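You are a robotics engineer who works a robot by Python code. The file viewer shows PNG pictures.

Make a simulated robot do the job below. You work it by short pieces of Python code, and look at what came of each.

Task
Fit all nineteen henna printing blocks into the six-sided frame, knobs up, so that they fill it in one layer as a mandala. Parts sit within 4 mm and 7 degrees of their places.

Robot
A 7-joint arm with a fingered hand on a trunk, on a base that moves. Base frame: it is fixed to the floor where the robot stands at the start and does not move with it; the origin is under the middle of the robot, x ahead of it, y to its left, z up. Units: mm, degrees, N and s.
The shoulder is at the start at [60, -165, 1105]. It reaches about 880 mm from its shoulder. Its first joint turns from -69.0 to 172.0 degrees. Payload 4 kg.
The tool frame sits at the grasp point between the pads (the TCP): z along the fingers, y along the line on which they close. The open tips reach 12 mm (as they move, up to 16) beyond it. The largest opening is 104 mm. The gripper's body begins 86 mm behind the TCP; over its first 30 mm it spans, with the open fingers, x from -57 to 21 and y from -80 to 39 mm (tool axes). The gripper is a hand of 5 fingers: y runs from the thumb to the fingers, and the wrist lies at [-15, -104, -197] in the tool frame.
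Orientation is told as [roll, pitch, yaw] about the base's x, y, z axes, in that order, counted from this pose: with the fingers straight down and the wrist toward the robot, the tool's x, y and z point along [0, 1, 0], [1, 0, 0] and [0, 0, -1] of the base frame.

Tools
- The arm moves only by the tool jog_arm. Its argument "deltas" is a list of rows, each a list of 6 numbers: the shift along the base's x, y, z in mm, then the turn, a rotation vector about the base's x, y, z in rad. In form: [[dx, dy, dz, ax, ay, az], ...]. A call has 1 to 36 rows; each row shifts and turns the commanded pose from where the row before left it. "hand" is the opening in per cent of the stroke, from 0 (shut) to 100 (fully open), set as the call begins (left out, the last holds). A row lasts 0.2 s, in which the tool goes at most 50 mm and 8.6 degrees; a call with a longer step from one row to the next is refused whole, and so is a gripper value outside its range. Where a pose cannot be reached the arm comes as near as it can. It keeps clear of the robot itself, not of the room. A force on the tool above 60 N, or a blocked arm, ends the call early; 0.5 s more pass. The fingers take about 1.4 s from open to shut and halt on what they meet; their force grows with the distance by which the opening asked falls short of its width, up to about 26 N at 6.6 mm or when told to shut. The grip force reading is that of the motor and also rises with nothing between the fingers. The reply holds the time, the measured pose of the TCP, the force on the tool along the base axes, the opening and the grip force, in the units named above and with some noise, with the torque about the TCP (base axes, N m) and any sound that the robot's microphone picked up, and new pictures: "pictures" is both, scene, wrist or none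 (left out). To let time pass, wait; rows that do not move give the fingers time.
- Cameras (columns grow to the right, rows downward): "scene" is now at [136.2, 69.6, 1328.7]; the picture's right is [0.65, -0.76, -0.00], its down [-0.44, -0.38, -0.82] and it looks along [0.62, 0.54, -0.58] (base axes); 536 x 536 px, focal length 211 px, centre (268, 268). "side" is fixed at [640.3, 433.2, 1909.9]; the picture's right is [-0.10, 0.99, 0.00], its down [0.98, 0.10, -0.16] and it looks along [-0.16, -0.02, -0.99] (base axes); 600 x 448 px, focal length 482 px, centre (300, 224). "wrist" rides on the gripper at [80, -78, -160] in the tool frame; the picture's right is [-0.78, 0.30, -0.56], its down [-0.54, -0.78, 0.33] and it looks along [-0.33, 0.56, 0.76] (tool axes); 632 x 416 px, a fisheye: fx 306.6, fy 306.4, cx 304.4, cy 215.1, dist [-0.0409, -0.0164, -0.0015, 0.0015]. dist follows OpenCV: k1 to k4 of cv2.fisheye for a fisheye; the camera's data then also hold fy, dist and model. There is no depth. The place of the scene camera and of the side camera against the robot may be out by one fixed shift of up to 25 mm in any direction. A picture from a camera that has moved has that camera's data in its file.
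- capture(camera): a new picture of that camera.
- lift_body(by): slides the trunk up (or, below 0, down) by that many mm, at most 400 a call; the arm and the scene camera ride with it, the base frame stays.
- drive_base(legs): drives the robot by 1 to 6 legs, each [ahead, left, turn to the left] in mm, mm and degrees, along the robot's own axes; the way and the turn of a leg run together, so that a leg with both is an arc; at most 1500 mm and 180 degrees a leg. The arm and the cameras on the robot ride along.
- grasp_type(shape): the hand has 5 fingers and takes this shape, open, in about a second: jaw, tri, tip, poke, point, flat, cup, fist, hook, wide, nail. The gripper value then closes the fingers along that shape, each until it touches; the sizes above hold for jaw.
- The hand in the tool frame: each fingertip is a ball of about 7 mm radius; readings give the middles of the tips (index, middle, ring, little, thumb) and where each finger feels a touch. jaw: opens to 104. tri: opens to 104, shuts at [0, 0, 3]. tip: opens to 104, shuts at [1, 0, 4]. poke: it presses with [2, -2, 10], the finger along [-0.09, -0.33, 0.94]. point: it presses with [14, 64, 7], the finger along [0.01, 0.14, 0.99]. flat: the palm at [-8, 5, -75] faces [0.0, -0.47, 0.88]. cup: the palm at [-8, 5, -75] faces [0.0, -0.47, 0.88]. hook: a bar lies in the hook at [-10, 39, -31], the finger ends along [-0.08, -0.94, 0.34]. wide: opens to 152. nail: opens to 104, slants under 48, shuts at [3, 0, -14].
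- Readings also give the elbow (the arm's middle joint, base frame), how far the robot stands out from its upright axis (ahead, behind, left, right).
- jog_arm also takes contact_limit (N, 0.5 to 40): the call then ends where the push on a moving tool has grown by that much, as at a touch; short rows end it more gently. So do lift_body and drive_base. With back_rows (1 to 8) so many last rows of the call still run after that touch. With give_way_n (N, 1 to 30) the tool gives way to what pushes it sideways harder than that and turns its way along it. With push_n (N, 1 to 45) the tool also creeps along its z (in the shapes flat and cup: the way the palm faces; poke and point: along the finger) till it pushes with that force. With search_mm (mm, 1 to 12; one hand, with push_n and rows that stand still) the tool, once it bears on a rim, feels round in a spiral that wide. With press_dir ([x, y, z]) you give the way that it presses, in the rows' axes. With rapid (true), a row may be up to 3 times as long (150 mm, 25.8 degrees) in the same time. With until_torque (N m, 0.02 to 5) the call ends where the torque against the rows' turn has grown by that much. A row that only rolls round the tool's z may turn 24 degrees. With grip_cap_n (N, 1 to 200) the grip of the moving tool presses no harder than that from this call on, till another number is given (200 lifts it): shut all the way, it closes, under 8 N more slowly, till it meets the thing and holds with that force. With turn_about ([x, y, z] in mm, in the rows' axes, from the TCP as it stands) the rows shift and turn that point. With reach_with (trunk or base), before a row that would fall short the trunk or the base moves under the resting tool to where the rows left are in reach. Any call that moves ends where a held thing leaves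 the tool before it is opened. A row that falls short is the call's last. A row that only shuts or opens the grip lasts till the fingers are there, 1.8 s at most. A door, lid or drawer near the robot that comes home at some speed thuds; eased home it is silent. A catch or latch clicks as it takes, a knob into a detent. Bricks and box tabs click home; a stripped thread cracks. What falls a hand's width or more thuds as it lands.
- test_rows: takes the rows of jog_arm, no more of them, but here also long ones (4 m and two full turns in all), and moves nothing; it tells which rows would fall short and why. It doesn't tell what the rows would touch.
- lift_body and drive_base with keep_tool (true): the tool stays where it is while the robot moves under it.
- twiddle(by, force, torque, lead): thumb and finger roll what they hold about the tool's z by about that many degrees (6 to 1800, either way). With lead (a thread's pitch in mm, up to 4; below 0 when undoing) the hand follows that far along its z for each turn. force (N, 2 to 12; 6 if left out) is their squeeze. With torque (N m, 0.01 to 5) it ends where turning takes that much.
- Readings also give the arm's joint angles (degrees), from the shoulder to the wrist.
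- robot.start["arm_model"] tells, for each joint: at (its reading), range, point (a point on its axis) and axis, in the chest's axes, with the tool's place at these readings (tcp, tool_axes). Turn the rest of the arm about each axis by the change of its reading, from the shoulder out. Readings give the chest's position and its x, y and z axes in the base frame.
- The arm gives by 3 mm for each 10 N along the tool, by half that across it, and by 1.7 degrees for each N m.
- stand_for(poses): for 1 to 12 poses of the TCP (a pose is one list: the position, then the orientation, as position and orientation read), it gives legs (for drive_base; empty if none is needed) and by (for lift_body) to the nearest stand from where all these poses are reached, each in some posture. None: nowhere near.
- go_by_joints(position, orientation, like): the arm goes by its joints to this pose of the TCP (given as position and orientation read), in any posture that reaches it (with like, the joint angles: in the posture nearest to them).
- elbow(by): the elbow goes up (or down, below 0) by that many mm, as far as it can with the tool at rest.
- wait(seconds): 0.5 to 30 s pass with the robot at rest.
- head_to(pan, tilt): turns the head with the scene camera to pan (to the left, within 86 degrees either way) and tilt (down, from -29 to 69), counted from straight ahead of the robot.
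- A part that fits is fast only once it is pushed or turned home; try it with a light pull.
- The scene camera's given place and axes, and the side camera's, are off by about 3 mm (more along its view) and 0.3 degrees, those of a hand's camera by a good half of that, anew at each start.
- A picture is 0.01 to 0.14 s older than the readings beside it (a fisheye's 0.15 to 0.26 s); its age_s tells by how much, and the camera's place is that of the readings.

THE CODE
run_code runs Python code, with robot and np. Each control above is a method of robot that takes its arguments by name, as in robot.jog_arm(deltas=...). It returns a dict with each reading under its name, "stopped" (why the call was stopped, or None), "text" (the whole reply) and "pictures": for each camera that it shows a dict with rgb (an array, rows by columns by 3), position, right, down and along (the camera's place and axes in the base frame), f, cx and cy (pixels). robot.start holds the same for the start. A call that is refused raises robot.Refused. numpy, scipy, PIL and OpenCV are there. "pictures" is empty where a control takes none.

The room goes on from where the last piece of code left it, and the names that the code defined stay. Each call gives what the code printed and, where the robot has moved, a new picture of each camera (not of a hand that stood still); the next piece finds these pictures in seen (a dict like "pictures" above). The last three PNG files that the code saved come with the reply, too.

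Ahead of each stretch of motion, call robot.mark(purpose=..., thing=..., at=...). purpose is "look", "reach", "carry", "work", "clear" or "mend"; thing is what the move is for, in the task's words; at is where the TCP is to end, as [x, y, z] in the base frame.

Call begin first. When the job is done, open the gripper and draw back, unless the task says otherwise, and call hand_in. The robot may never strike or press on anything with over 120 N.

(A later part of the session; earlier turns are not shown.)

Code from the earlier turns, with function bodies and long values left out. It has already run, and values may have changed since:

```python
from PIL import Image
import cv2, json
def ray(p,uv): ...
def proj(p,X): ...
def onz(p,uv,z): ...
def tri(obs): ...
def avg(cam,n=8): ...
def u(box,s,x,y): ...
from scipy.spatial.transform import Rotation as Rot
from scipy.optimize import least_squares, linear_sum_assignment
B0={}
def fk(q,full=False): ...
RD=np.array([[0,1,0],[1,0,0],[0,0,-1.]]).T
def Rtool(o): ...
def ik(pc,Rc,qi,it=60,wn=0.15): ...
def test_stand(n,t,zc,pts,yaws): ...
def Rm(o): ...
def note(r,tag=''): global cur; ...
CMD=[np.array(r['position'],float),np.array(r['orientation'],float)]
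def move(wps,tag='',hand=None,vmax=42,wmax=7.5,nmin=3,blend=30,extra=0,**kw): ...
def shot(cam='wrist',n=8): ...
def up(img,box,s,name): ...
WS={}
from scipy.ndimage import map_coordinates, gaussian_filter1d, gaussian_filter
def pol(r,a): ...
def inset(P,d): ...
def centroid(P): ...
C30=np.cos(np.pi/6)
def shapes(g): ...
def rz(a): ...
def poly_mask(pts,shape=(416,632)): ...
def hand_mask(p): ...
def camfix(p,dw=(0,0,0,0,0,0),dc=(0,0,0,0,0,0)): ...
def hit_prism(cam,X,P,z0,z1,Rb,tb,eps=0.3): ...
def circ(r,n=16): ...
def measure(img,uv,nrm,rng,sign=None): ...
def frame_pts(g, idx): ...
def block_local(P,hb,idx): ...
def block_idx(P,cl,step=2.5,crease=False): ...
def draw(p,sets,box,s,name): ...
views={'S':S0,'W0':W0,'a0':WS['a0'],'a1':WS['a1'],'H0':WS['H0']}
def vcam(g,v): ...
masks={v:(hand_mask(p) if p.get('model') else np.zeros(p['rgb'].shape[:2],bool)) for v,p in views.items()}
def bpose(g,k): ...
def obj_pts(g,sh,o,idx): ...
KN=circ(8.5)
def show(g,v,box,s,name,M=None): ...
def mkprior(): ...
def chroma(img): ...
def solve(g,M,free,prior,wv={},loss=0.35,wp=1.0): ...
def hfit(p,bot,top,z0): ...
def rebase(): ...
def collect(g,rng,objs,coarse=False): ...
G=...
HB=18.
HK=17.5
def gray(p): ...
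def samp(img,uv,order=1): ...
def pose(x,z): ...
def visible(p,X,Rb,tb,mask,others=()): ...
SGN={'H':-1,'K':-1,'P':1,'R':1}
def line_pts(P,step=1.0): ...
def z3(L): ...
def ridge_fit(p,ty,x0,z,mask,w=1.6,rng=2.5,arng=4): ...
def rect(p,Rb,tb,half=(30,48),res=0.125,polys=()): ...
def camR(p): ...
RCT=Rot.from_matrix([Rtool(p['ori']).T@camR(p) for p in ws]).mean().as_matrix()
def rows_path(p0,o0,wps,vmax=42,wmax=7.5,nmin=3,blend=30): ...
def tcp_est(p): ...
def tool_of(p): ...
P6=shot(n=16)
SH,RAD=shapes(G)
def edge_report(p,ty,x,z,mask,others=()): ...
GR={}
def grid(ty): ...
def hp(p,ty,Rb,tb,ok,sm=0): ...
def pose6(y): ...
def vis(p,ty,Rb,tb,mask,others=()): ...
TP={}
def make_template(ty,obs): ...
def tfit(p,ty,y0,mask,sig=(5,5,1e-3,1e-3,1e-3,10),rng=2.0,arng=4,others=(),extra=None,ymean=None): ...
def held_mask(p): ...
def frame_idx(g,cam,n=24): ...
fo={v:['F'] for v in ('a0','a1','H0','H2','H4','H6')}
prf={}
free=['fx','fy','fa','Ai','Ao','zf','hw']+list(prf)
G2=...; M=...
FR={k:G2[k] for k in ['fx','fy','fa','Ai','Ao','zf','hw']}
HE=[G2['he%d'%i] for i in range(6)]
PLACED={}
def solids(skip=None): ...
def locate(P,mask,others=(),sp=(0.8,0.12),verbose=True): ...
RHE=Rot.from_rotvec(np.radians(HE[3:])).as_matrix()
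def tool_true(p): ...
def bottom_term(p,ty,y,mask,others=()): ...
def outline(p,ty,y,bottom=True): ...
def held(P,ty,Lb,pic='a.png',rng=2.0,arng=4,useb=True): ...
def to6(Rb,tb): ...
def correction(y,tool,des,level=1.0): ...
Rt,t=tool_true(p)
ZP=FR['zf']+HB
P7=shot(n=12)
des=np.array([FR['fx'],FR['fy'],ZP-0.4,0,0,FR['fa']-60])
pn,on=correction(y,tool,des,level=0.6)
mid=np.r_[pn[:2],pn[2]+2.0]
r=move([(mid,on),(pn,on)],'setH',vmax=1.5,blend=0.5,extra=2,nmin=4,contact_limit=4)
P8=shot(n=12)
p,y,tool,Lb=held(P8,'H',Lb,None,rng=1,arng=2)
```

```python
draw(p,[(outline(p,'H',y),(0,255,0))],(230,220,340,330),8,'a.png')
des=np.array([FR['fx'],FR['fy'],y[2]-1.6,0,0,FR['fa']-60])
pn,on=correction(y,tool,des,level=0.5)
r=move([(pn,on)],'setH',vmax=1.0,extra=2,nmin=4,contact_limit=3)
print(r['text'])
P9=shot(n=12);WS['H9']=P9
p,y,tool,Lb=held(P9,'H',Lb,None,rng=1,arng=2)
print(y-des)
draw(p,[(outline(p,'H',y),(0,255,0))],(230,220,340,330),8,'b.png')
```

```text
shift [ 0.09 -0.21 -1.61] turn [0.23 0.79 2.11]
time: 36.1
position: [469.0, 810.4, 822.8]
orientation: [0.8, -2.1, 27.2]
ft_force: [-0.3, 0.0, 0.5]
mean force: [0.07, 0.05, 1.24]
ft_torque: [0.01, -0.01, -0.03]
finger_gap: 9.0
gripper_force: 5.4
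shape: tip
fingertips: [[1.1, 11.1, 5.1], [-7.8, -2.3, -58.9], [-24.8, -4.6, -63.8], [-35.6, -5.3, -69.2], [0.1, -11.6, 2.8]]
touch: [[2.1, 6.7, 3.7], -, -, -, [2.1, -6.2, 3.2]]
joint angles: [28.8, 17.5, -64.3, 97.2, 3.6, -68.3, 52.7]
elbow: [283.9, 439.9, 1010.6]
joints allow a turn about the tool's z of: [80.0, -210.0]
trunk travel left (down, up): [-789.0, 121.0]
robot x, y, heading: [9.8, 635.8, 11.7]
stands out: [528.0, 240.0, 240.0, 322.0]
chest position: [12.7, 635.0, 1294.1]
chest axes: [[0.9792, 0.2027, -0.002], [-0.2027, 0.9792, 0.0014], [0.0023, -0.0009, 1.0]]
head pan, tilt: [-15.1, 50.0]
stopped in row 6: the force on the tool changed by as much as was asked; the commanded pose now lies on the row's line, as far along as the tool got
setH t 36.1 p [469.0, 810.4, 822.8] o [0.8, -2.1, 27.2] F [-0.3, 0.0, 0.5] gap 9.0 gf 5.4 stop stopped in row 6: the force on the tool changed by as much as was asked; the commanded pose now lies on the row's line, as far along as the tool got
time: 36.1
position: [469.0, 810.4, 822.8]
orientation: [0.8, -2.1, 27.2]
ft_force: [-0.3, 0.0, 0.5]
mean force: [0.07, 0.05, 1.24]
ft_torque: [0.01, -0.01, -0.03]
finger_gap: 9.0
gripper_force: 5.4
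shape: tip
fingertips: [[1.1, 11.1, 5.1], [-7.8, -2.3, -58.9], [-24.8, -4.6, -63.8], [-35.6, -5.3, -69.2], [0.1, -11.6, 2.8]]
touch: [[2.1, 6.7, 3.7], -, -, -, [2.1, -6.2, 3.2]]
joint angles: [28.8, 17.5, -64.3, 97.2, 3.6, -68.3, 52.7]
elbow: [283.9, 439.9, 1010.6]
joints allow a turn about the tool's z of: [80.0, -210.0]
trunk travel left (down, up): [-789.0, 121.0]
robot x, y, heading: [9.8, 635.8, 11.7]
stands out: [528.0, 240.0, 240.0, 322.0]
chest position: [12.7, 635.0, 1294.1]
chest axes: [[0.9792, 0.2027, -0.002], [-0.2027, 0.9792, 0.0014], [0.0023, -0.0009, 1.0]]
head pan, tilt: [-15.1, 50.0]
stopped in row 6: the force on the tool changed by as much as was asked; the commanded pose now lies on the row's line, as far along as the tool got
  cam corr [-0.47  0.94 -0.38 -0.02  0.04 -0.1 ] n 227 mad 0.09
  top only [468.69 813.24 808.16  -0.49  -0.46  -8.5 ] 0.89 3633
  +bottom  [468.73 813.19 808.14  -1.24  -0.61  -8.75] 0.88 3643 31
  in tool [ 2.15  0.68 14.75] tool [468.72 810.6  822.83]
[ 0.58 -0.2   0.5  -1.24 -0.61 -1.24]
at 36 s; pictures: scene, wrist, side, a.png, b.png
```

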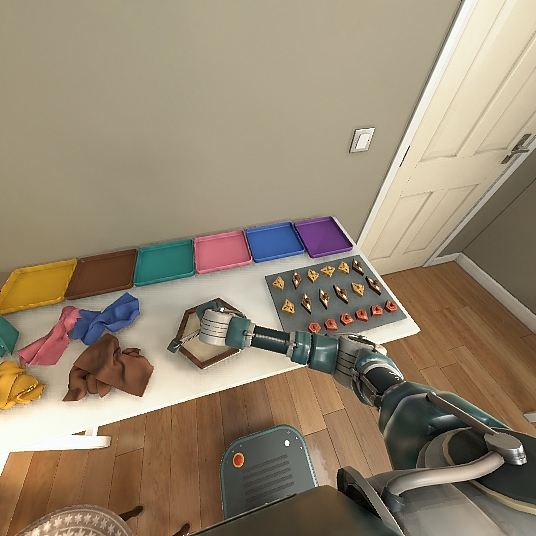

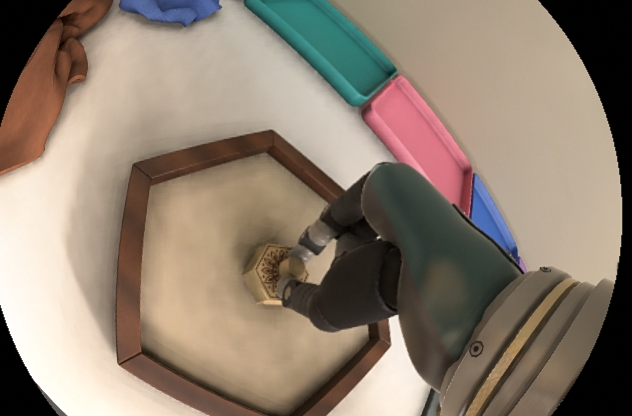

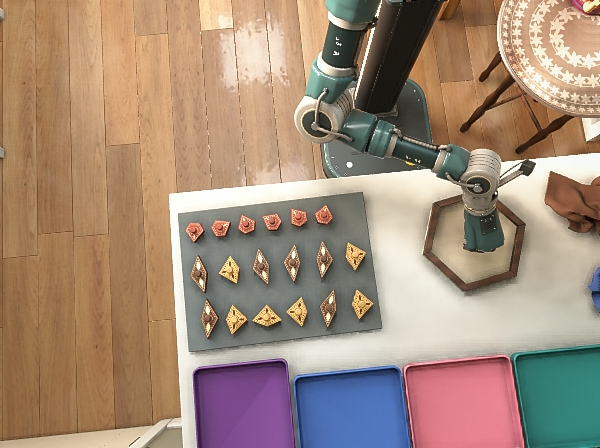

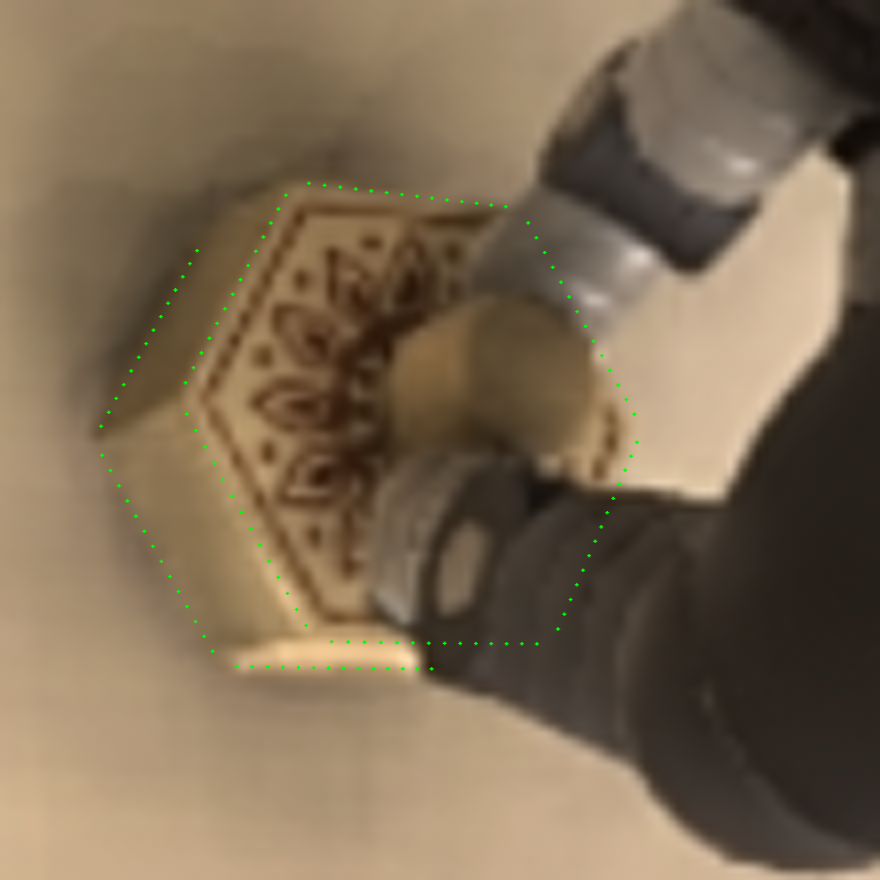

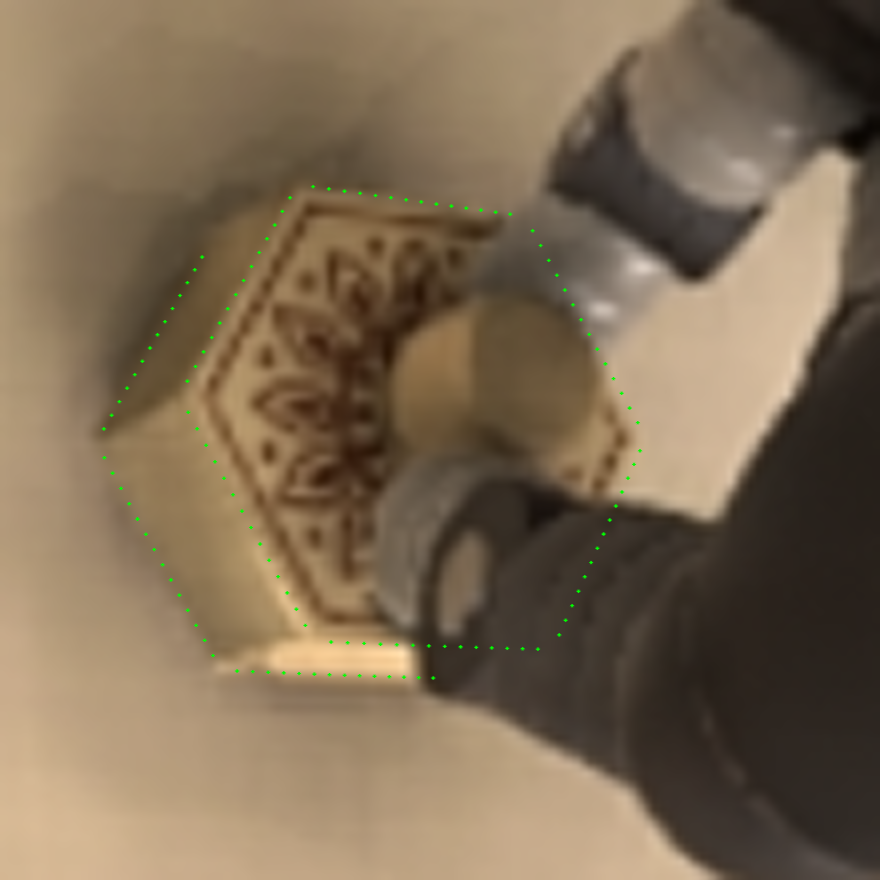

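```python
robot.mark(purpose='clear',thing='middle hexagonal printing block',at=[469,810,880])
r=note(robot.jog_arm(deltas=[[0]*6]*3,hand=26),'open');print(r['fingertips'])
P10=shot(n=12);WS['H10']=P10
mk=hand_mask(P10);p=locate(P10,mk,[(SH['H'],-HB,0,*pose6(y))])
for z in (808.3,809.8):
    yy,c,n=tfit(p,'H',[468.2,813.4,z,0,0,-8],mk);print(yy,c,n)
yy,c,n=tfit(p,'H',yy,mk,sig=(5,5,5,1e-3,1e-3,5),rng=0);print(yy,c,n)
draw(p,[(outline(p,'H',yy),(0,255,0))],(230,220,340,330),8,'b.png')
```

```text
open t 38.0 p [468.9, 810.3, 822.7] o [0.8, -2.1, 27.2] F [-0.1, -0.3, -0.6] gap 27.1 gf 0.0 stop None
[[-0.3, 22.0, 3.8], [-9.0, -4.0, -48.5], [-24.8, -7.3, -55.8], [-36.8, -7.8, -62.8], [-0.1, -21.6, 2.8]]
  cam corr [-0.5   0.98 -0.52  0.01  0.02 -0.13] n 223 mad 0.09
[467.76 813.13 808.3    0.     0.    -8.59] 0.8792645758510685 4138
[466.85 813.32 809.8    0.     0.    -8.54] 0.8696952359960493 4113
[467.63 813.16 808.52   0.     0.    -8.57] 0.8793536887204629 4130
at 38 s; pictures: scene, wrist, side, b.png
```

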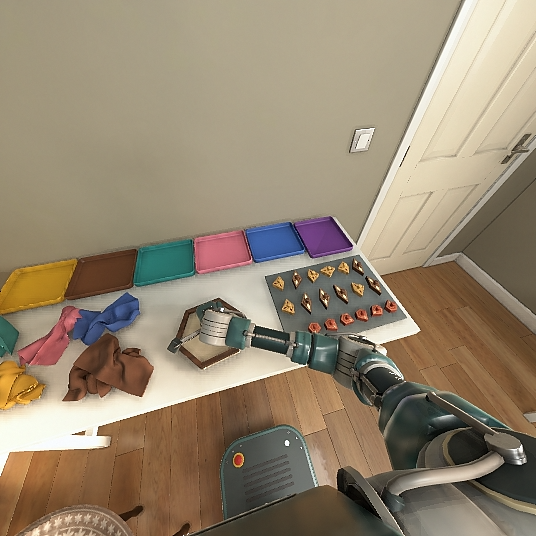

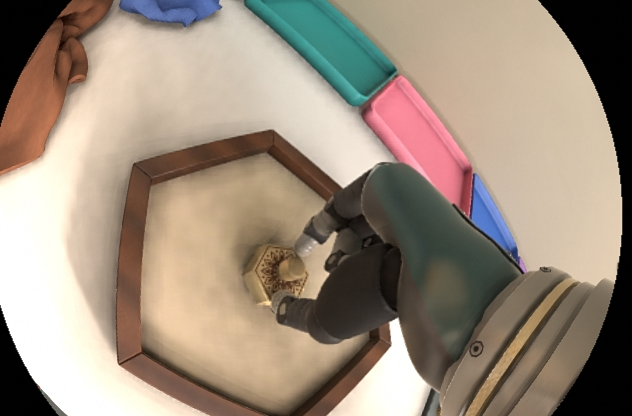

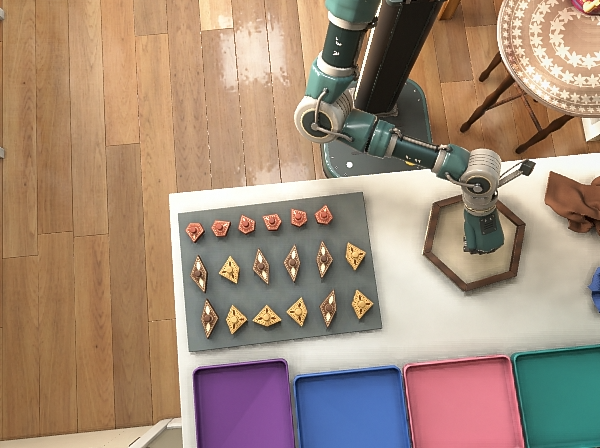

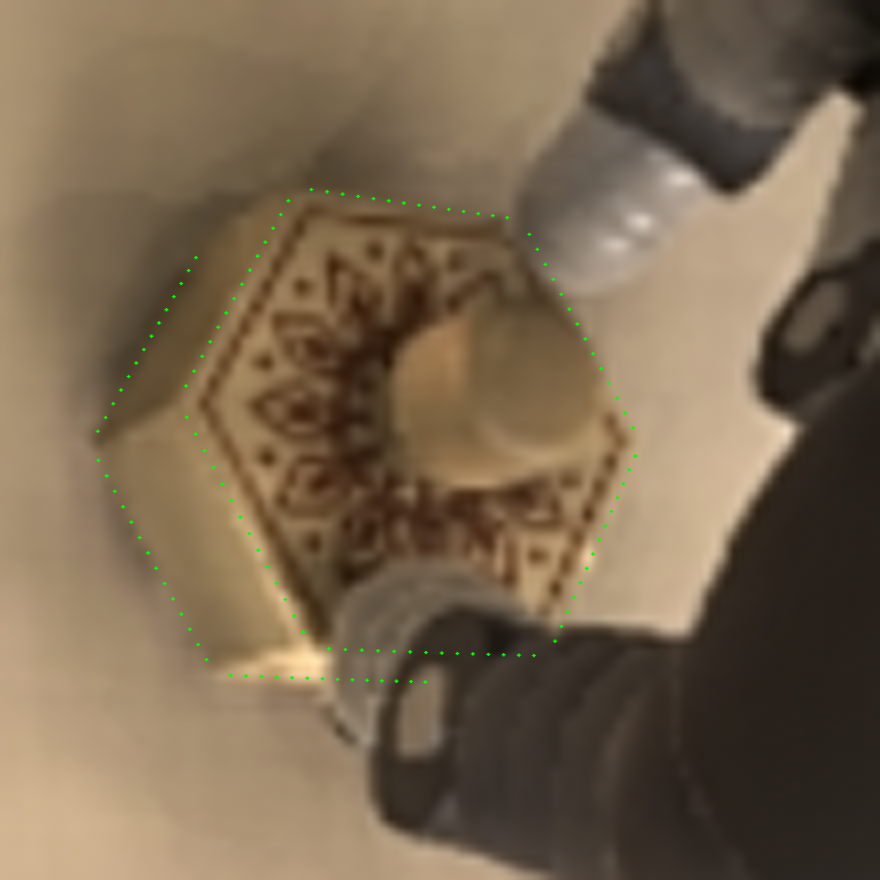

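```python
PLACED['H']=np.array([467.5,813.2,808.8,0,0,-8.6])
BL={k:np.array([G[k+'x'],G[k+'y'],G[k+'a']]) for k in B0 if k!='H'}
BL['P6']=np.array([452.7,462.2,175.1]);BL['P5']=np.array([463.6,403.7,-135.2]);BL['K2']=np.array([537.3,541.2,109.6])
NAME={'H':'middle hexagonal printing block','P':'red pentagonal printing block','K':'yellow kite printing block','R':'brown corner printing block'}
ZT=806.;GOFF=np.array([1.4,0.6,0])
def to_pick(k,yaw,zh=858):
    global PK
    c=CMD[0].copy();o0=CMD[1].copy();o=np.array([0,0,yaw],float);tg=np.r_[BL[k][:2],zh]-Rtool(o)@GOFF
    robot.mark(purpose='reach',thing=NAME[k[0]],at=[float(tg[0]),float(tg[1]),821.])
    r=move([(np.r_[c[:2],880],o0),(np.r_[tg[:2],880],o),(tg,o)],'hover'+k,blend=30,extra=2)
    P=shot(n=12);WS[k+'h']=P;PK=dict(k=k,yaw=yaw);return P
P=to_pick('P6',27)
up(P['rgb'],(200,130,440,416),4,'a.png')
```

```text
hoverP6 t 41.8 p [452.1, 460.1, 857.5] o [-0.2, 0.2, 27.2] F [-0.4, 0.5, -0.2] gap 27.0 gf 0.0 stop None
at 42 s; pictures: scene, wrist, side, a.png
```

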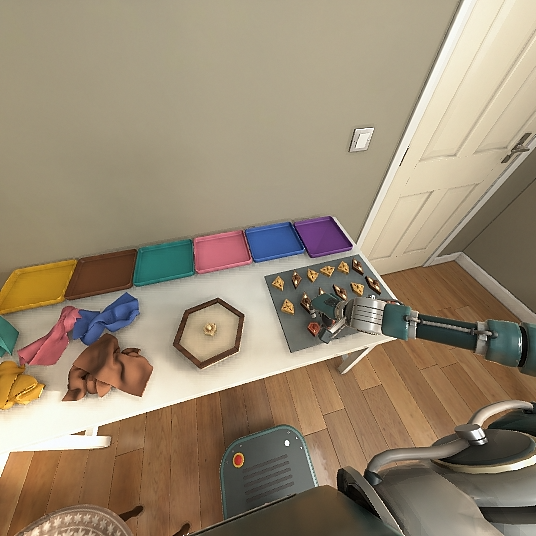

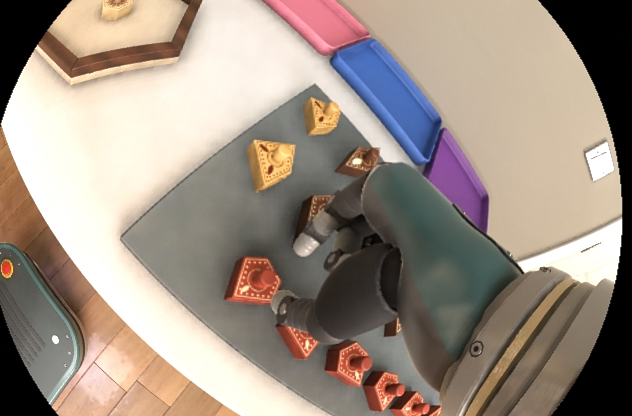

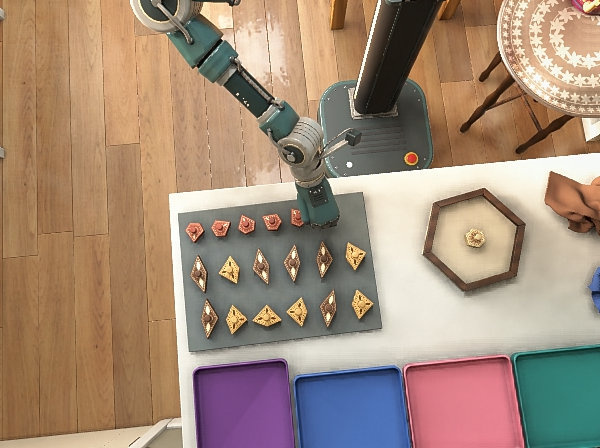

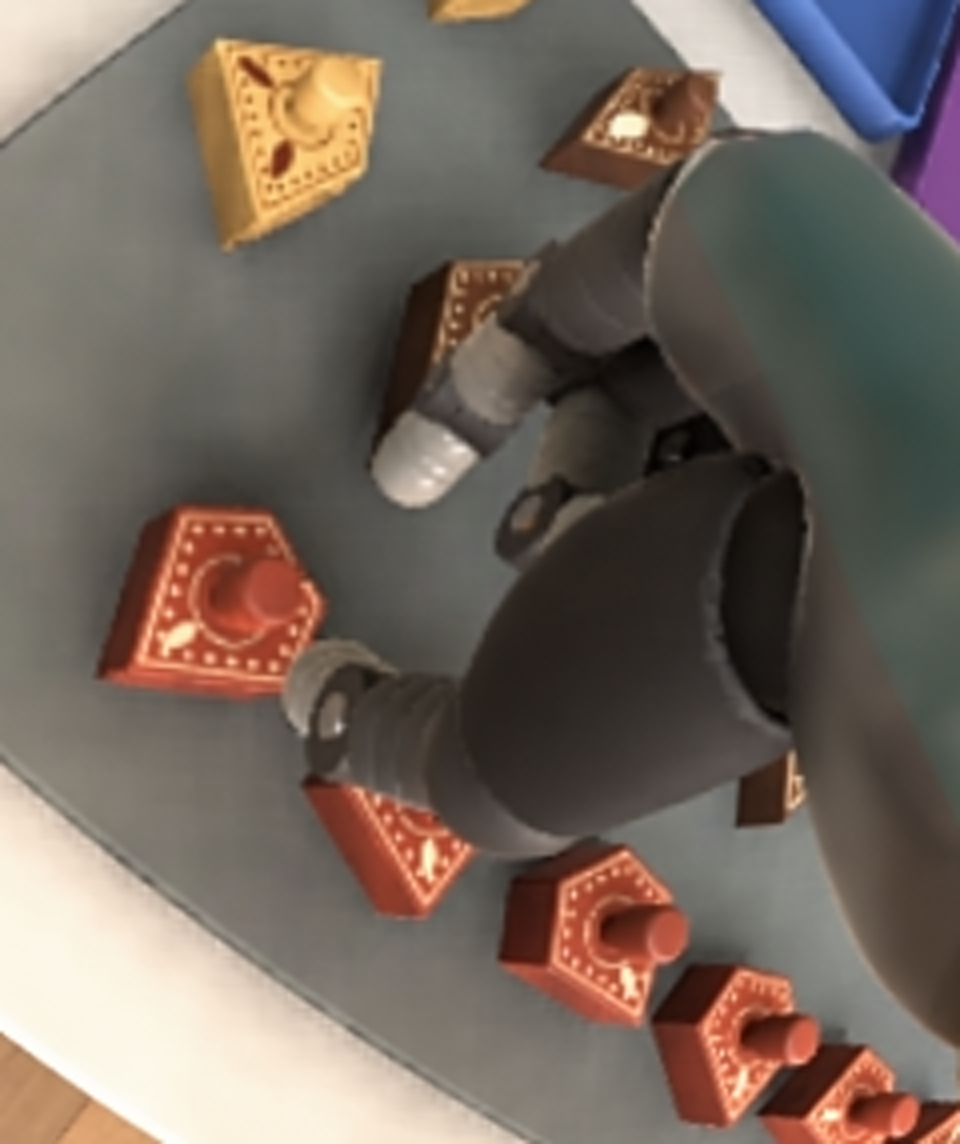

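```python
WL=2.0
def ridge_obs(p,ty,x,z,mask,others=(),win=0.9):
    P=inset(SH[ty],WL);Rb,tb=pose(x,z);out=[];g=gray(p);lin=np.exp(g)
    for k in range(len(P)):
        e=P[(k+1)%len(P)]-P[k];l=np.linalg.norm(e);n=np.array([e[1],-e[0]])/l;e1=e/l
        for s in np.arange(3.5,l-3.4,2.5):
            c=P[k]+s*e1;seg=c+np.linspace(-1.5,1.5,5)[:,None]*e1
            if not visible(p,z3(np.vstack([seg+1.5*n,seg-1.5*n]))@Rb.T+tb,Rb,tb,mask,others).all(): continue
            o=np.arange(-2.5,2.51,0.1)
            L=(seg[None]+o[:,None,None]*n).reshape(-1,2)
            pr_=samp(lin,proj(p,z3(L)@Rb.T+tb)).reshape(len(o),-1).mean(1)
            g2=-SGN[ty]*gaussian_filter1d(pr_,3.5,order=2,mode='nearest');g2[np.abs(o)>win]=-9e9
            i=np.argmax(g2)
            if abs(o[i])>win-0.11 or g2[i]<=0: continue
            off=o[i]+0.05*(g2[i-1]-g2[i+1])/(g2[i-1]-2*g2[i]+g2[i+1])
            out.append(np.r_[k,(z3([c+off*n])@Rb.T+tb)[0,:2]])
    return np.array(out)
def line_res(P,x,ob):
    e=np.roll(P,-1,0)-P;e/=np.linalg.norm(e,axis=1)[:,None];n=np.stack([e[:,1],-e[:,0]],1);h=(n*P).sum(1)
    L=(ob[:,1:]-x[:2])@rz(x[2])[:2,:2];k=ob[:,0].astype(int)
    return (L*n[k]).sum(1)-h[k]
RO=[]
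def add_ro(v,ty,x0,z=806,rng=1.5,p=None,mk=None,others=()):
    p=camfix(WS[v],dc=HE) if p is None else p;mk=hand_mask(p) if mk is None else mk
    x,w,sc=ridge_fit(p,ty,x0,z,mk,w=WL,rng=rng,arng=2);ob=ridge_obs(p,ty,x,z,mk,others)
    print(v,ty,x,round(w,2),round(sc,2),len(ob));RO.append([v,ty,x,ob,p,mk,z])
def fit_shapes(d):
    def res(y):
        sh,rad=shapes(dict(R=y[0],r0=y[1],r1=y[2],r2=y[3],d=d))
        return np.concatenate([line_res(inset(sh[o[1]],WL),y[4+3*i:7+3*i],o[3]) for i,o in enumerate(RO)])
    y0=np.r_[G['R'],G['r0'],G['r1'],G['r2'],np.concatenate([o[2] for o in RO])]
    s=least_squares(res,y0,loss='soft_l1',f_scale=0.15);cov=np.linalg.pinv(s.jac.T@s.jac)*0.2**2
    print('d',d,s.x[:4],'apothem',round(s.x[0]*C30,2),'sd',np.sqrt(np.diag(cov))[:4],'mad',np.median(np.abs(s.fun)))
    return s.x
G.update(R=106.5,r0=23.17,r1=44.1,r2=67.0,d=0.6);SH,RAD=shapes(G)
for v,ty,x0 in [('H4','H',[471.8,513.5,-6]),('H2','H',[473.5,513.6,-6.2]),('P6h','P',[452.7,462.2,175]),('H4','P',[452.7,462.2,175]),('H2','P',[454.5,462.2,175]),('H4','P',[463.7,403.7,-135]),('H2','P',[465.4,403.7,-135]),('P6h','P',[478.8,345,-112.4]),('P6h','K',[537.3,541.2,109.6]),('H2','K',[539.4,541.2,109.6])]:
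    add_ro(v,ty,x0)
for d in (0.8,0.6,0.5): y=fit_shapes(d)
```

```text
H4 H [471.86 513.53  -5.99] 2.01 0.32 17
H2 H [473.6  513.61  -6.09] 2.01 0.24 24
P6h P [451.84 462.91 175.48] 2.04 0.28 25
H4 P [452.83 462.2  175.12] 2.03 0.34 19
H2 P [454.56 462.2  175.24] 2.0 0.27 26
H4 P [ 463.73  403.65 -135.05] 1.97 0.31 19
H2 P [ 465.45  403.58 -135.09] 1.98 0.24 28
P6h P [ 479.34  345.1  -111.57] 1.92 0.18 21
P6h K [536.83 542.4  110.47] 2.11 0.05 31
H2 K [539.61 541.24 109.73] 2.04 0.05 18
d 0.8 [107.85  23.35  44.88  67.44] apothem 93.4 sd [0.43 0.07 0.1  0.15] mad 0.08251258895037683
d 0.6 [106.72  23.12  44.39  66.71] apothem 92.42 sd [0.42 0.07 0.1  0.15] mad 0.08277747130122304
d 0.5 [106.15  23.    44.15  66.35] apothem 91.93 sd [0.42 0.07 0.1  0.15] mad 0.08281006625758103
at 42 s; pictures: none, as the robot has not moved
```

```python
G.update(R=106.15,r0=23.0,r1=44.15,r2=66.35,d=0.5);SH,RAD=shapes(G);print(SH,RAD)
y=fit_shapes(0.5)
obs={'P':[],'K':[]}
for i,o in enumerate(RO):
    if o[1] in obs:
        x=y[4+3*i:7+3*i];obs[o[1]].append((o[4],[x[0],x[1],806,0,0,x[2]],o[5],(200/np.linalg.norm(o[4]['position']-np.r_[x[:2],806]))**4))
ims=[make_template(t,obs[t]) for t in 'PK']
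Image.fromarray(cv2.resize(np.hstack(ims),None,fx=4,fy=4,interpolation=cv2.INTER_CUBIC)).save('b.png')
BL['P6']=np.array([452.3,462.5,175.3]);BL['P4']=np.array([479.2,345.1,-111.8])
o=np.array([0,0,25.]);tg=np.r_[BL['R4'][:2],858]-Rtool(o)@GOFF
robot.mark(purpose='reach',thing=NAME['R'],at=[float(tg[0]),float(tg[1]),821.])
r=move([(tg,o)],'hoverR4',vmax=30,extra=2)
P=shot(n=12);WS['R4h']=P
up(P['rgb'],(190,130,440,416),4,'a.png')
```

```text
{'H': array([[ 19.42,  11.21],
       [ -0.  ,  22.42],
       [-19.42,  11.21],
       [-19.42, -11.21],
       [  0.  , -22.42],
       [ 19.42, -11.21]]), 'P': array([[-18.4 , -11.21],
       [ -0.63, -21.47],
       [ 26.72,  -0.  ],
       [ -0.63,  21.47],
       [-18.4 ,  11.21]]), 'K': array([[-19.83,  -0.  ],
       [ -6.87, -32.3 ],
       [ 26.69,   0.  ],
       [ -6.87,  32.3 ]]), 'R': array([[-17.2,   0. ],
       [ -4.3, -44.7],
       [ 21.5,   0. ],
       [ -4.3,  44.7]])} {'H': np.float64(0.0), 'P': np.float64(38.81807920461998), 'K': np.float64(64.51496511530222), 'R': np.float64(84.0700479923754)}
d 0.5 [106.15  23.    44.15  66.35] apothem 91.93 sd [0.42 0.07 0.1  0.15] mad 0.08281006397924706
hoverR4 t 43.9 p [550.0, 471.1, 858.6] o [0.0, 0.1, 25.4] F [-0.5, -0.3, 1.0] gap 27.0 gf 0.0 stop None
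at 44 s; pictures: scene, wrist, side, b.png, a.png
```

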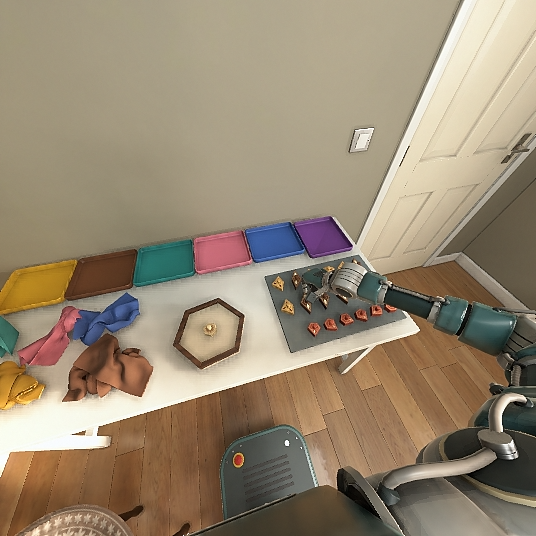

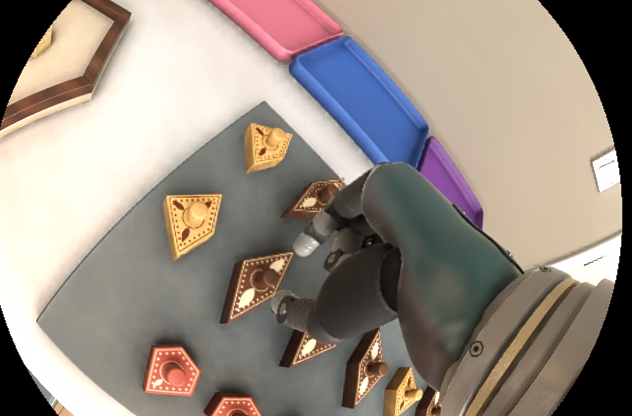

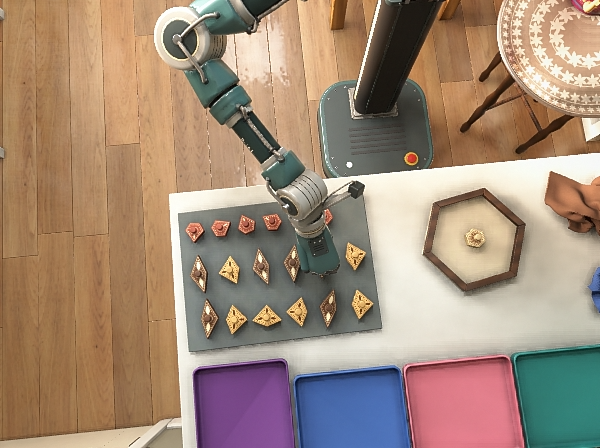

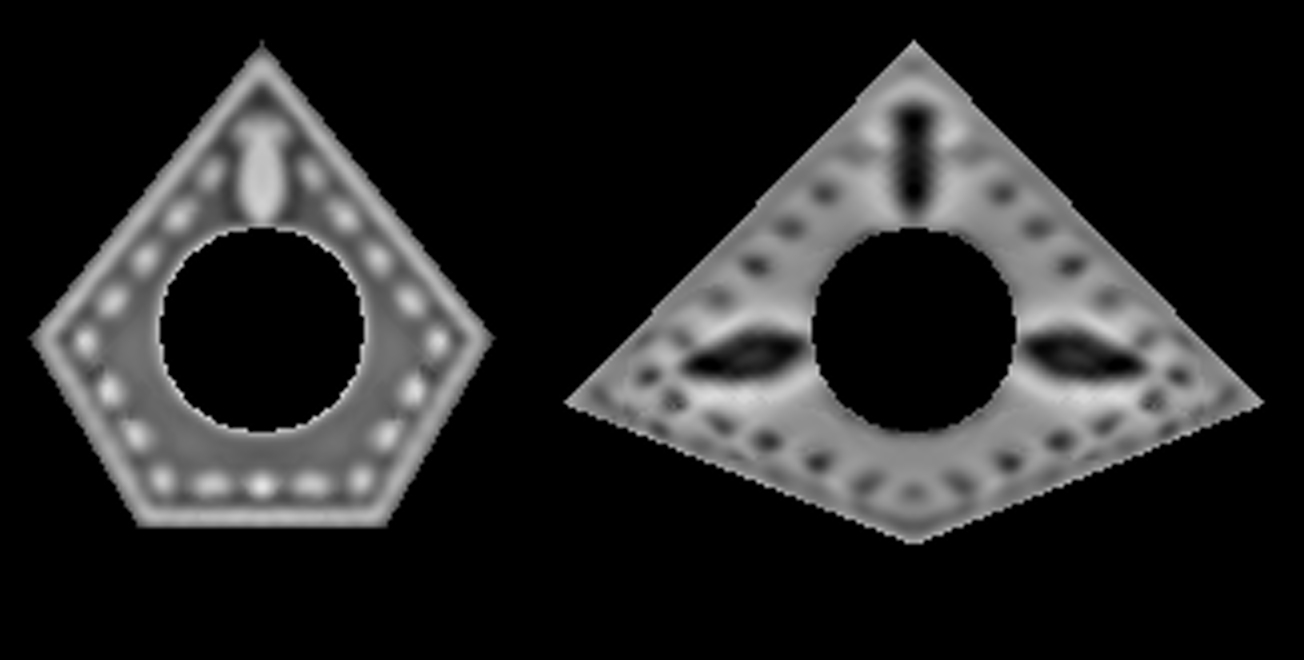

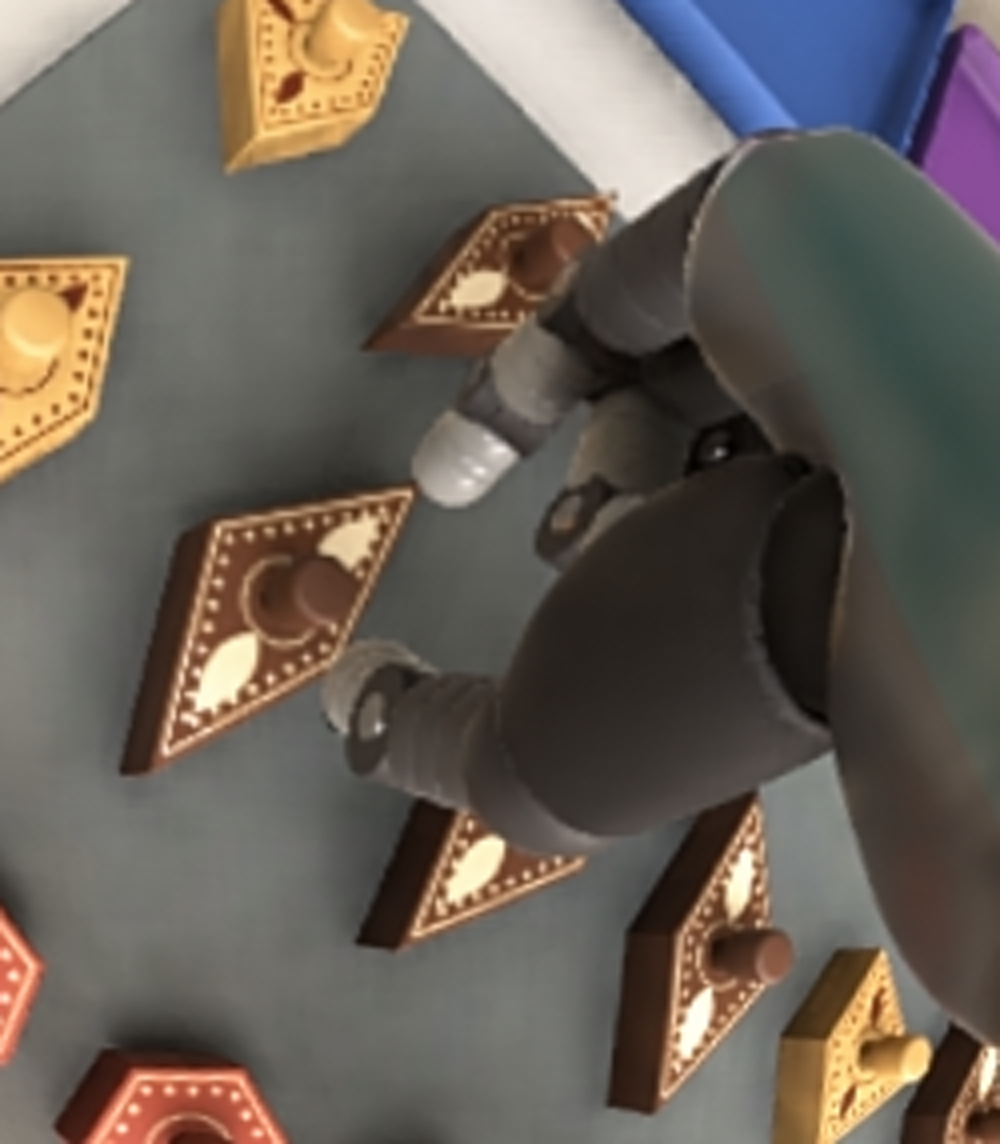

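```python
for v,ty,x0 in [('R4h','R',BL['R4']),('R4h','K',BL['K2']),('R4h','P',BL['P6']),('R4h','R',BL['R2']),('R4h','K',BL['K6']),('R4h','R',BL['R3'])]:
    add_ro(v,ty,x0,rng=2)
y=fit_shapes(0.5)
G.update(R=y[0],r0=y[1],r1=y[2],r2=y[3]);SH,RAD=shapes(G);print(RAD);GR.clear()
for i,o in enumerate(RO):
    o[2]=y[4+3*i:7+3*i]
    if o[0] in('R4h','P6h','H4'):
        e=line_res(inset(SH[o[1]],WL),o[2],o[3])
        print(o[0],o[1],o[2],[round(float(e[o[3][:,0]==k].mean()),2) if (o[3][:,0]==k).any() else None for k in range(len(SH[o[1]]))],edge_report(o[4],o[1],o[2],806,o[5]))
def make_template(ty,obs):
    L,ins,shp=grid(ty);S=np.zeros(len(L));Wt=np.zeros(len(L))
    for p,y,mask,w in obs:
        Rb,tb=pose6(y)
        for k in range(6 if ty=='H' else 1):
            for mir in (1,-1):
                R2=Rb@rz(60*k)@np.diag([1,mir,1]);ok=vis(p,ty,R2,tb,mask)
                if ok.sum()<300: continue
                v=hp(p,ty,R2,tb,ok);v/=v[ok].std();ww=w*(1 if mir>0 or ty=='H' else 0.05)
                ww=ww*np.clip(cv2.distanceTransform((ok|~ins).reshape(shp).astype(np.uint8),cv2.DIST_L2,3).ravel()/6,0.01,1)[ok]
                S[ok]+=ww*v[ok];Wt[ok]+=ww
    TP[ty]=(S/np.maximum(Wt,1e-9),Wt>0)
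    return (np.clip(TP[ty][0]*40+128,0,255)*(Wt>0)).reshape(shp)[::-1,::-1].astype(np.uint8)
def all_templates():
    obs={t:[] for t in 'HPKR'}
    for o in RO:
        x=o[2];d=o[4]['position']-np.r_[x[:2],o[6]];obs[o[1]].append((o[4],[x[0],x[1],o[6],0,0,x[2]],o[5],(200/np.linalg.norm(d))**4*(d[2]/np.linalg.norm(d))**4))
    ims=[make_template(t,obs[t]) for t in 'HPKR'];h=max(i.shape[0] for i in ims)
    Image.fromarray(cv2.resize(np.hstack([np.pad(i,((0,h-i.shape[0]),(0,0))) for i in ims[1:]]),None,fx=2.5,fy=2.5,interpolation=cv2.INTER_CUBIC)).save('b.png')
all_templates()
o=[o for o in RO if o[0]=='R4h']
Image.fromarray(np.vstack([rect(q[4],*pose(q[2],806),half=(30,50),res=0.1,polys=[(SH[q[1]],(0,255,0))]) for q in o[:2]])).save('a.png')
```

```text
R4h R [553.94 471.86  95.12] 1.78 0.39 48
R4h K [537.83 541.15 109.51] 2.02 0.28 43
R4h P [453.1  462.17 175.39] 2.12 0.3 36
R4h R [586.08 333.04 -68.05] 1.71 0.16 46
R4h K [645.13 566.31  99.31] 2.04 0.07 32
R4h R [570.27 402.45 -84.74] 1.65 0.34 19
d 0.5 [106.52  23.    44.11  66.01] apothem 92.25 sd [0.09 0.06 0.07 0.09] mad 0.08376216866368758
{'H': np.float64(0.0), 'P': np.float64(38.69676903351836), 'K': np.float64(64.50664800050792), 'R': np.float64(84.16811248887382)}
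H4 H [471.78 513.52  -6.41] [-0.05, 0.06, -0.03, None, 0.12, None] ['-2.00/0.05s', '-1.95/-0.00f', '-2.00/-0.75f', '   --   ', '-1.90/0.05s', '   --   ']
P6h P [451.9  462.9  175.62] [-0.07, 0.01, -0.03, None, None] ['-2.05/0.25s', '-2.00/0.20f', '-2.05/1.50f', '   --   ', '   --   ']
H4 P [452.98 462.23 175.53] [None, 0.0, -0.0, None, None] ['   --   ', '-2.00/0.20f', '-2.00/0.65s', '   --   ', '   --   ']
H4 P [ 463.81  403.72 -135.61] [0.01, 0.03, None, 0.18, -0.0] ['-2.00/0.05f', '-2.00/0.55f', '   --   ', '-1.80/-0.35s', '-2.00/0.35f']
P6h P [ 479.37  345.06 -111.9 ] [0.18, 0.03, 0.32, 0.17, None] ['-1.80/0.20f', '-1.95/1.50f', '-1.75/-0.20s', '-1.95/-0.25s', '   --   ']
P6h K [536.84 542.41 109.46] [0.0, -0.21, -0.02, -0.02] ['-2.10/0.25s', '-4.00/0.20s', '-2.00/0.55f', '-2.00/0.50f']
R4h R [553.99 471.83  95.17] [0.02, 0.01, 0.02, 0.01] ['-2.00/-0.40s', '-2.00/-0.45s', '-2.00/-0.15f', '-1.95/0.05s']
R4h K [537.77 541.25 109.56] [-0.08, -0.05, -0.07, -0.02] ['-2.05/0.05s', '-2.05/-0.25s', '-2.05/0.10f', '-2.00/1.35f']
R4h P [453.14 462.16 175.37] [-0.05, -0.07, -0.06, -0.08, -0.08] ['-2.05/0.15f', '-2.05/0.25f', '-2.05/0.35s', '-2.05/0.15s', '-2.05/-0.00s']
R4h R [586.13 333.1  -67.75] [0.06, 0.04, 0.04, 0.05] ['-1.90/0.05f', '-1.95/-0.60s', '-1.85/-0.50s', '-1.95/-0.15f']
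R4h K [645.14 566.41  99.3 ] [0.02, None, -0.04, -0.01] ['-2.05/0.30s', '-4.00/-0.15s', '-2.00/0.30f', '-2.00/0.60f']
R4h R [569.81 402.47 -84.93] [0.0, 0.01, None, None] ['-1.95/-0.25f', '-2.00/-0.30s', '   --   ', '   --   ']
at 44 s; pictures: b.png, a.png
```

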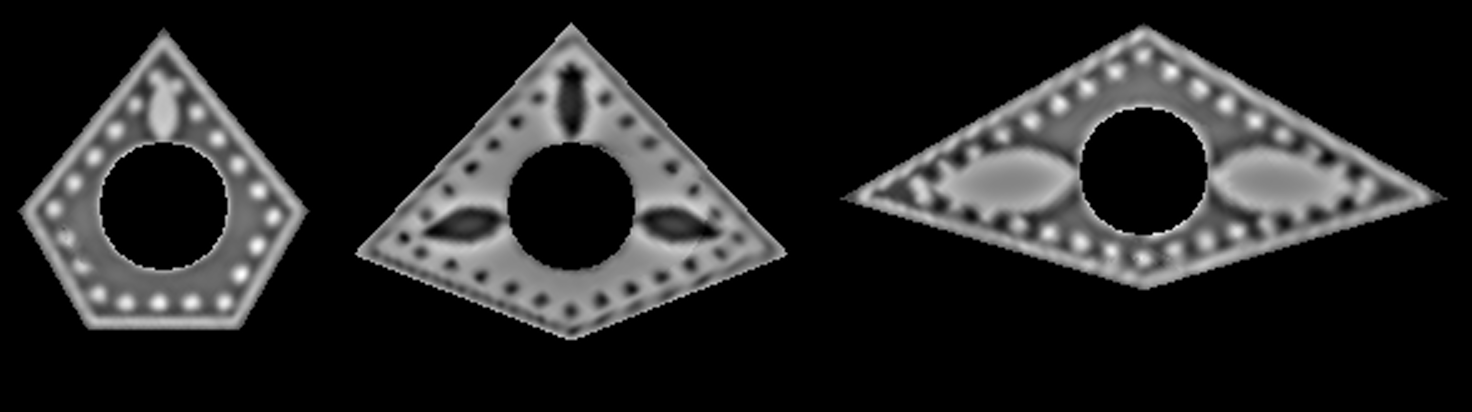

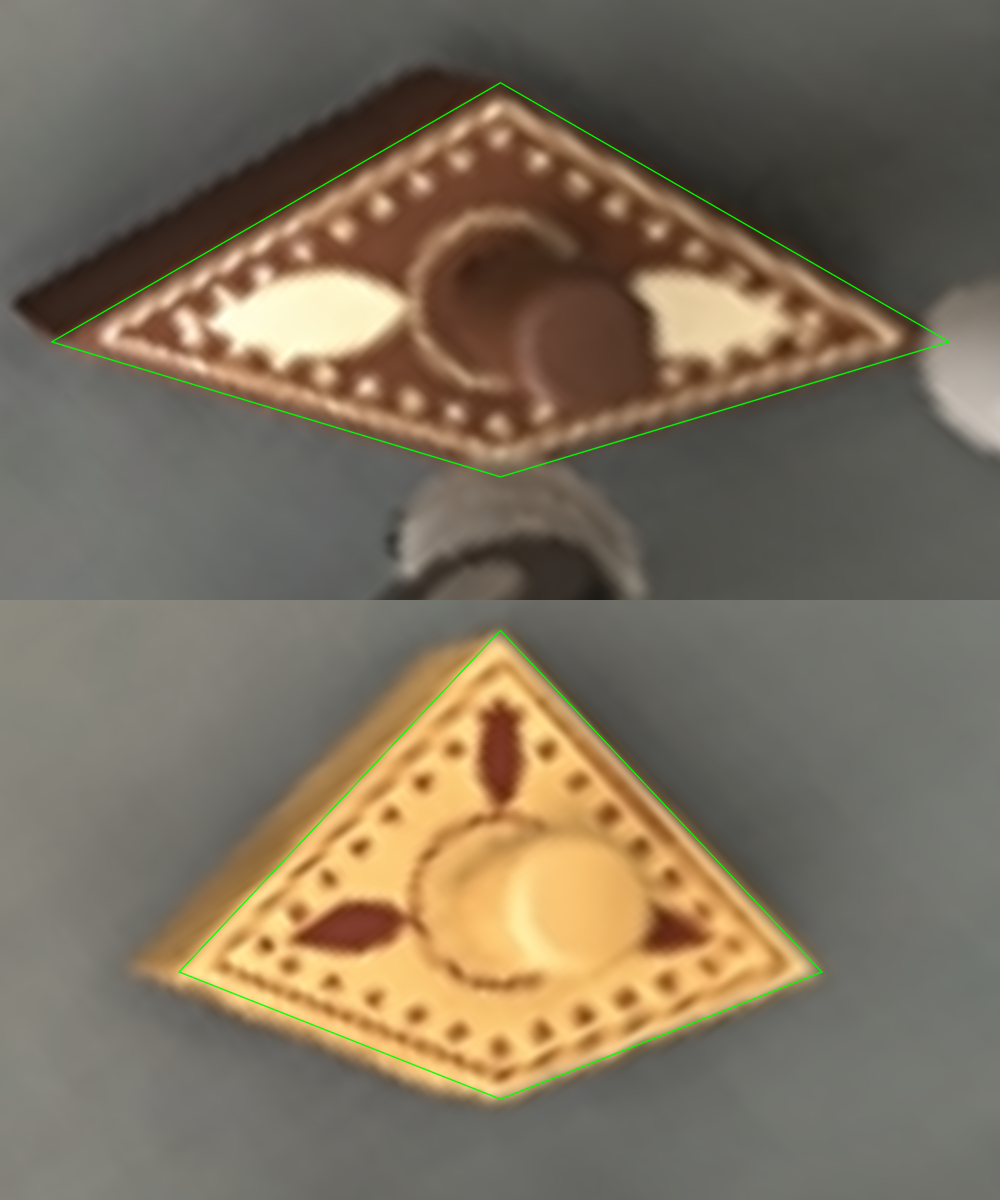

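```python
def see_block(P,k,rng=3.5,arng=4.5,pic=None):
    p=camfix(P,dc=HE);mk=hand_mask(P)
    y,c,n=tfit(p,k[0],[BL[k][0],BL[k][1],ZT,0,0,BL[k][2]],mk,rng=rng,arng=arng)
    Rt,t=tool_true(p);L=Rt.T@(y[:3]-t)
    print(' ',k,y[[0,1,5]],'ncc %.2f'%c,n,'in tool',L)
    if pic: draw(p,[(outline(p,k[0],y),(0,255,0))],(190,190,370,370),5,pic)
    return y,c,(Rt,t),L
def descend(k,P,pic=None):
    y,c,(Rt,t),L=see_block(P,k)
    assert c>0.6
    BL[k]=y[[0,1,5]]
    o=Rot.from_matrix(Rt@RD.T).as_euler('xyz',degrees=True)
    tg=y[:3]-Rt@np.array([GOFF[0],GOFF[1],15.2])
    pn=CMD[0]+tg-t
    r=move([(np.r_[pn[:2],pn[2]+20],CMD[1].copy()),(pn,CMD[1].copy())],'down'+k,vmax=13,blend=8,extra=2)
    P=shot(n=10);WS[k+'g']=P
    y,c,tool,L=see_block(P,k,rng=2,arng=1.5,pic=pic)
    return y,c,tool,L
def close(cap=6):
    r=note(robot.jog_arm(deltas=[[0]*6]*2,hand=0,grip_cap_n=cap),'close');print('  ',r['fingertips'][0],r['fingertips'][4],r.get('touch'))
    return r
BL['R4']=np.array([554,471.8,95.2])
y,c,tool,L=descend('R4',WS['R4h'],'a.png')
Lb=(tool[0].T@pose6(y)[0],L)
if c>0.6 and abs(L[0]-1.4)<1.3 and abs(L[1]-0.6)<2.5:
    close(6)
    P=shot(n=10);WS['R4c']=P;p=camfix(P,dc=HE)
    y2,c,n=tfit(p,'R',y,held_mask(P),sig=(3,3,0.4,3,3,8));print(y2-y,c,n)
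    draw(p,[(outline(p,'R',y2),(0,255,0))],(190,190,370,370),5,'b.png')
```

```text
R4 [553.96 471.81  95.14] ncc 0.99 8783 in tool [ 0.3   2.25 53.16]
downR4 t 45.8 p [553.9, 469.8, 819.4] o [0.0, 0.1, 25.4] F [-0.2, 0.3, 0.1] gap 27.0 gf 0.0 stop None
  R4 [553.2  472.6   95.21] ncc 0.89 5955 in tool [ 0.72  0.11 15.48]
close t 47.5 p [553.9, 469.8, 819.7] o [0.0, 0.1, 25.4] F [0.4, -0.7, -0.2] gap 7.8 gf 5.8 stop None
   [1.0, 9.2, 4.0] [0.4, -14.0, 2.6] [[2.3, 5.3, 3.8], None, None, None, [0.4, -8.9, 3.1]]
[-1.91 -0.61  0.15  0.95  0.04  3.13] 0.8987803693493206 5576
at 48 s; pictures: scene, wrist, side, a.png, b.png
```

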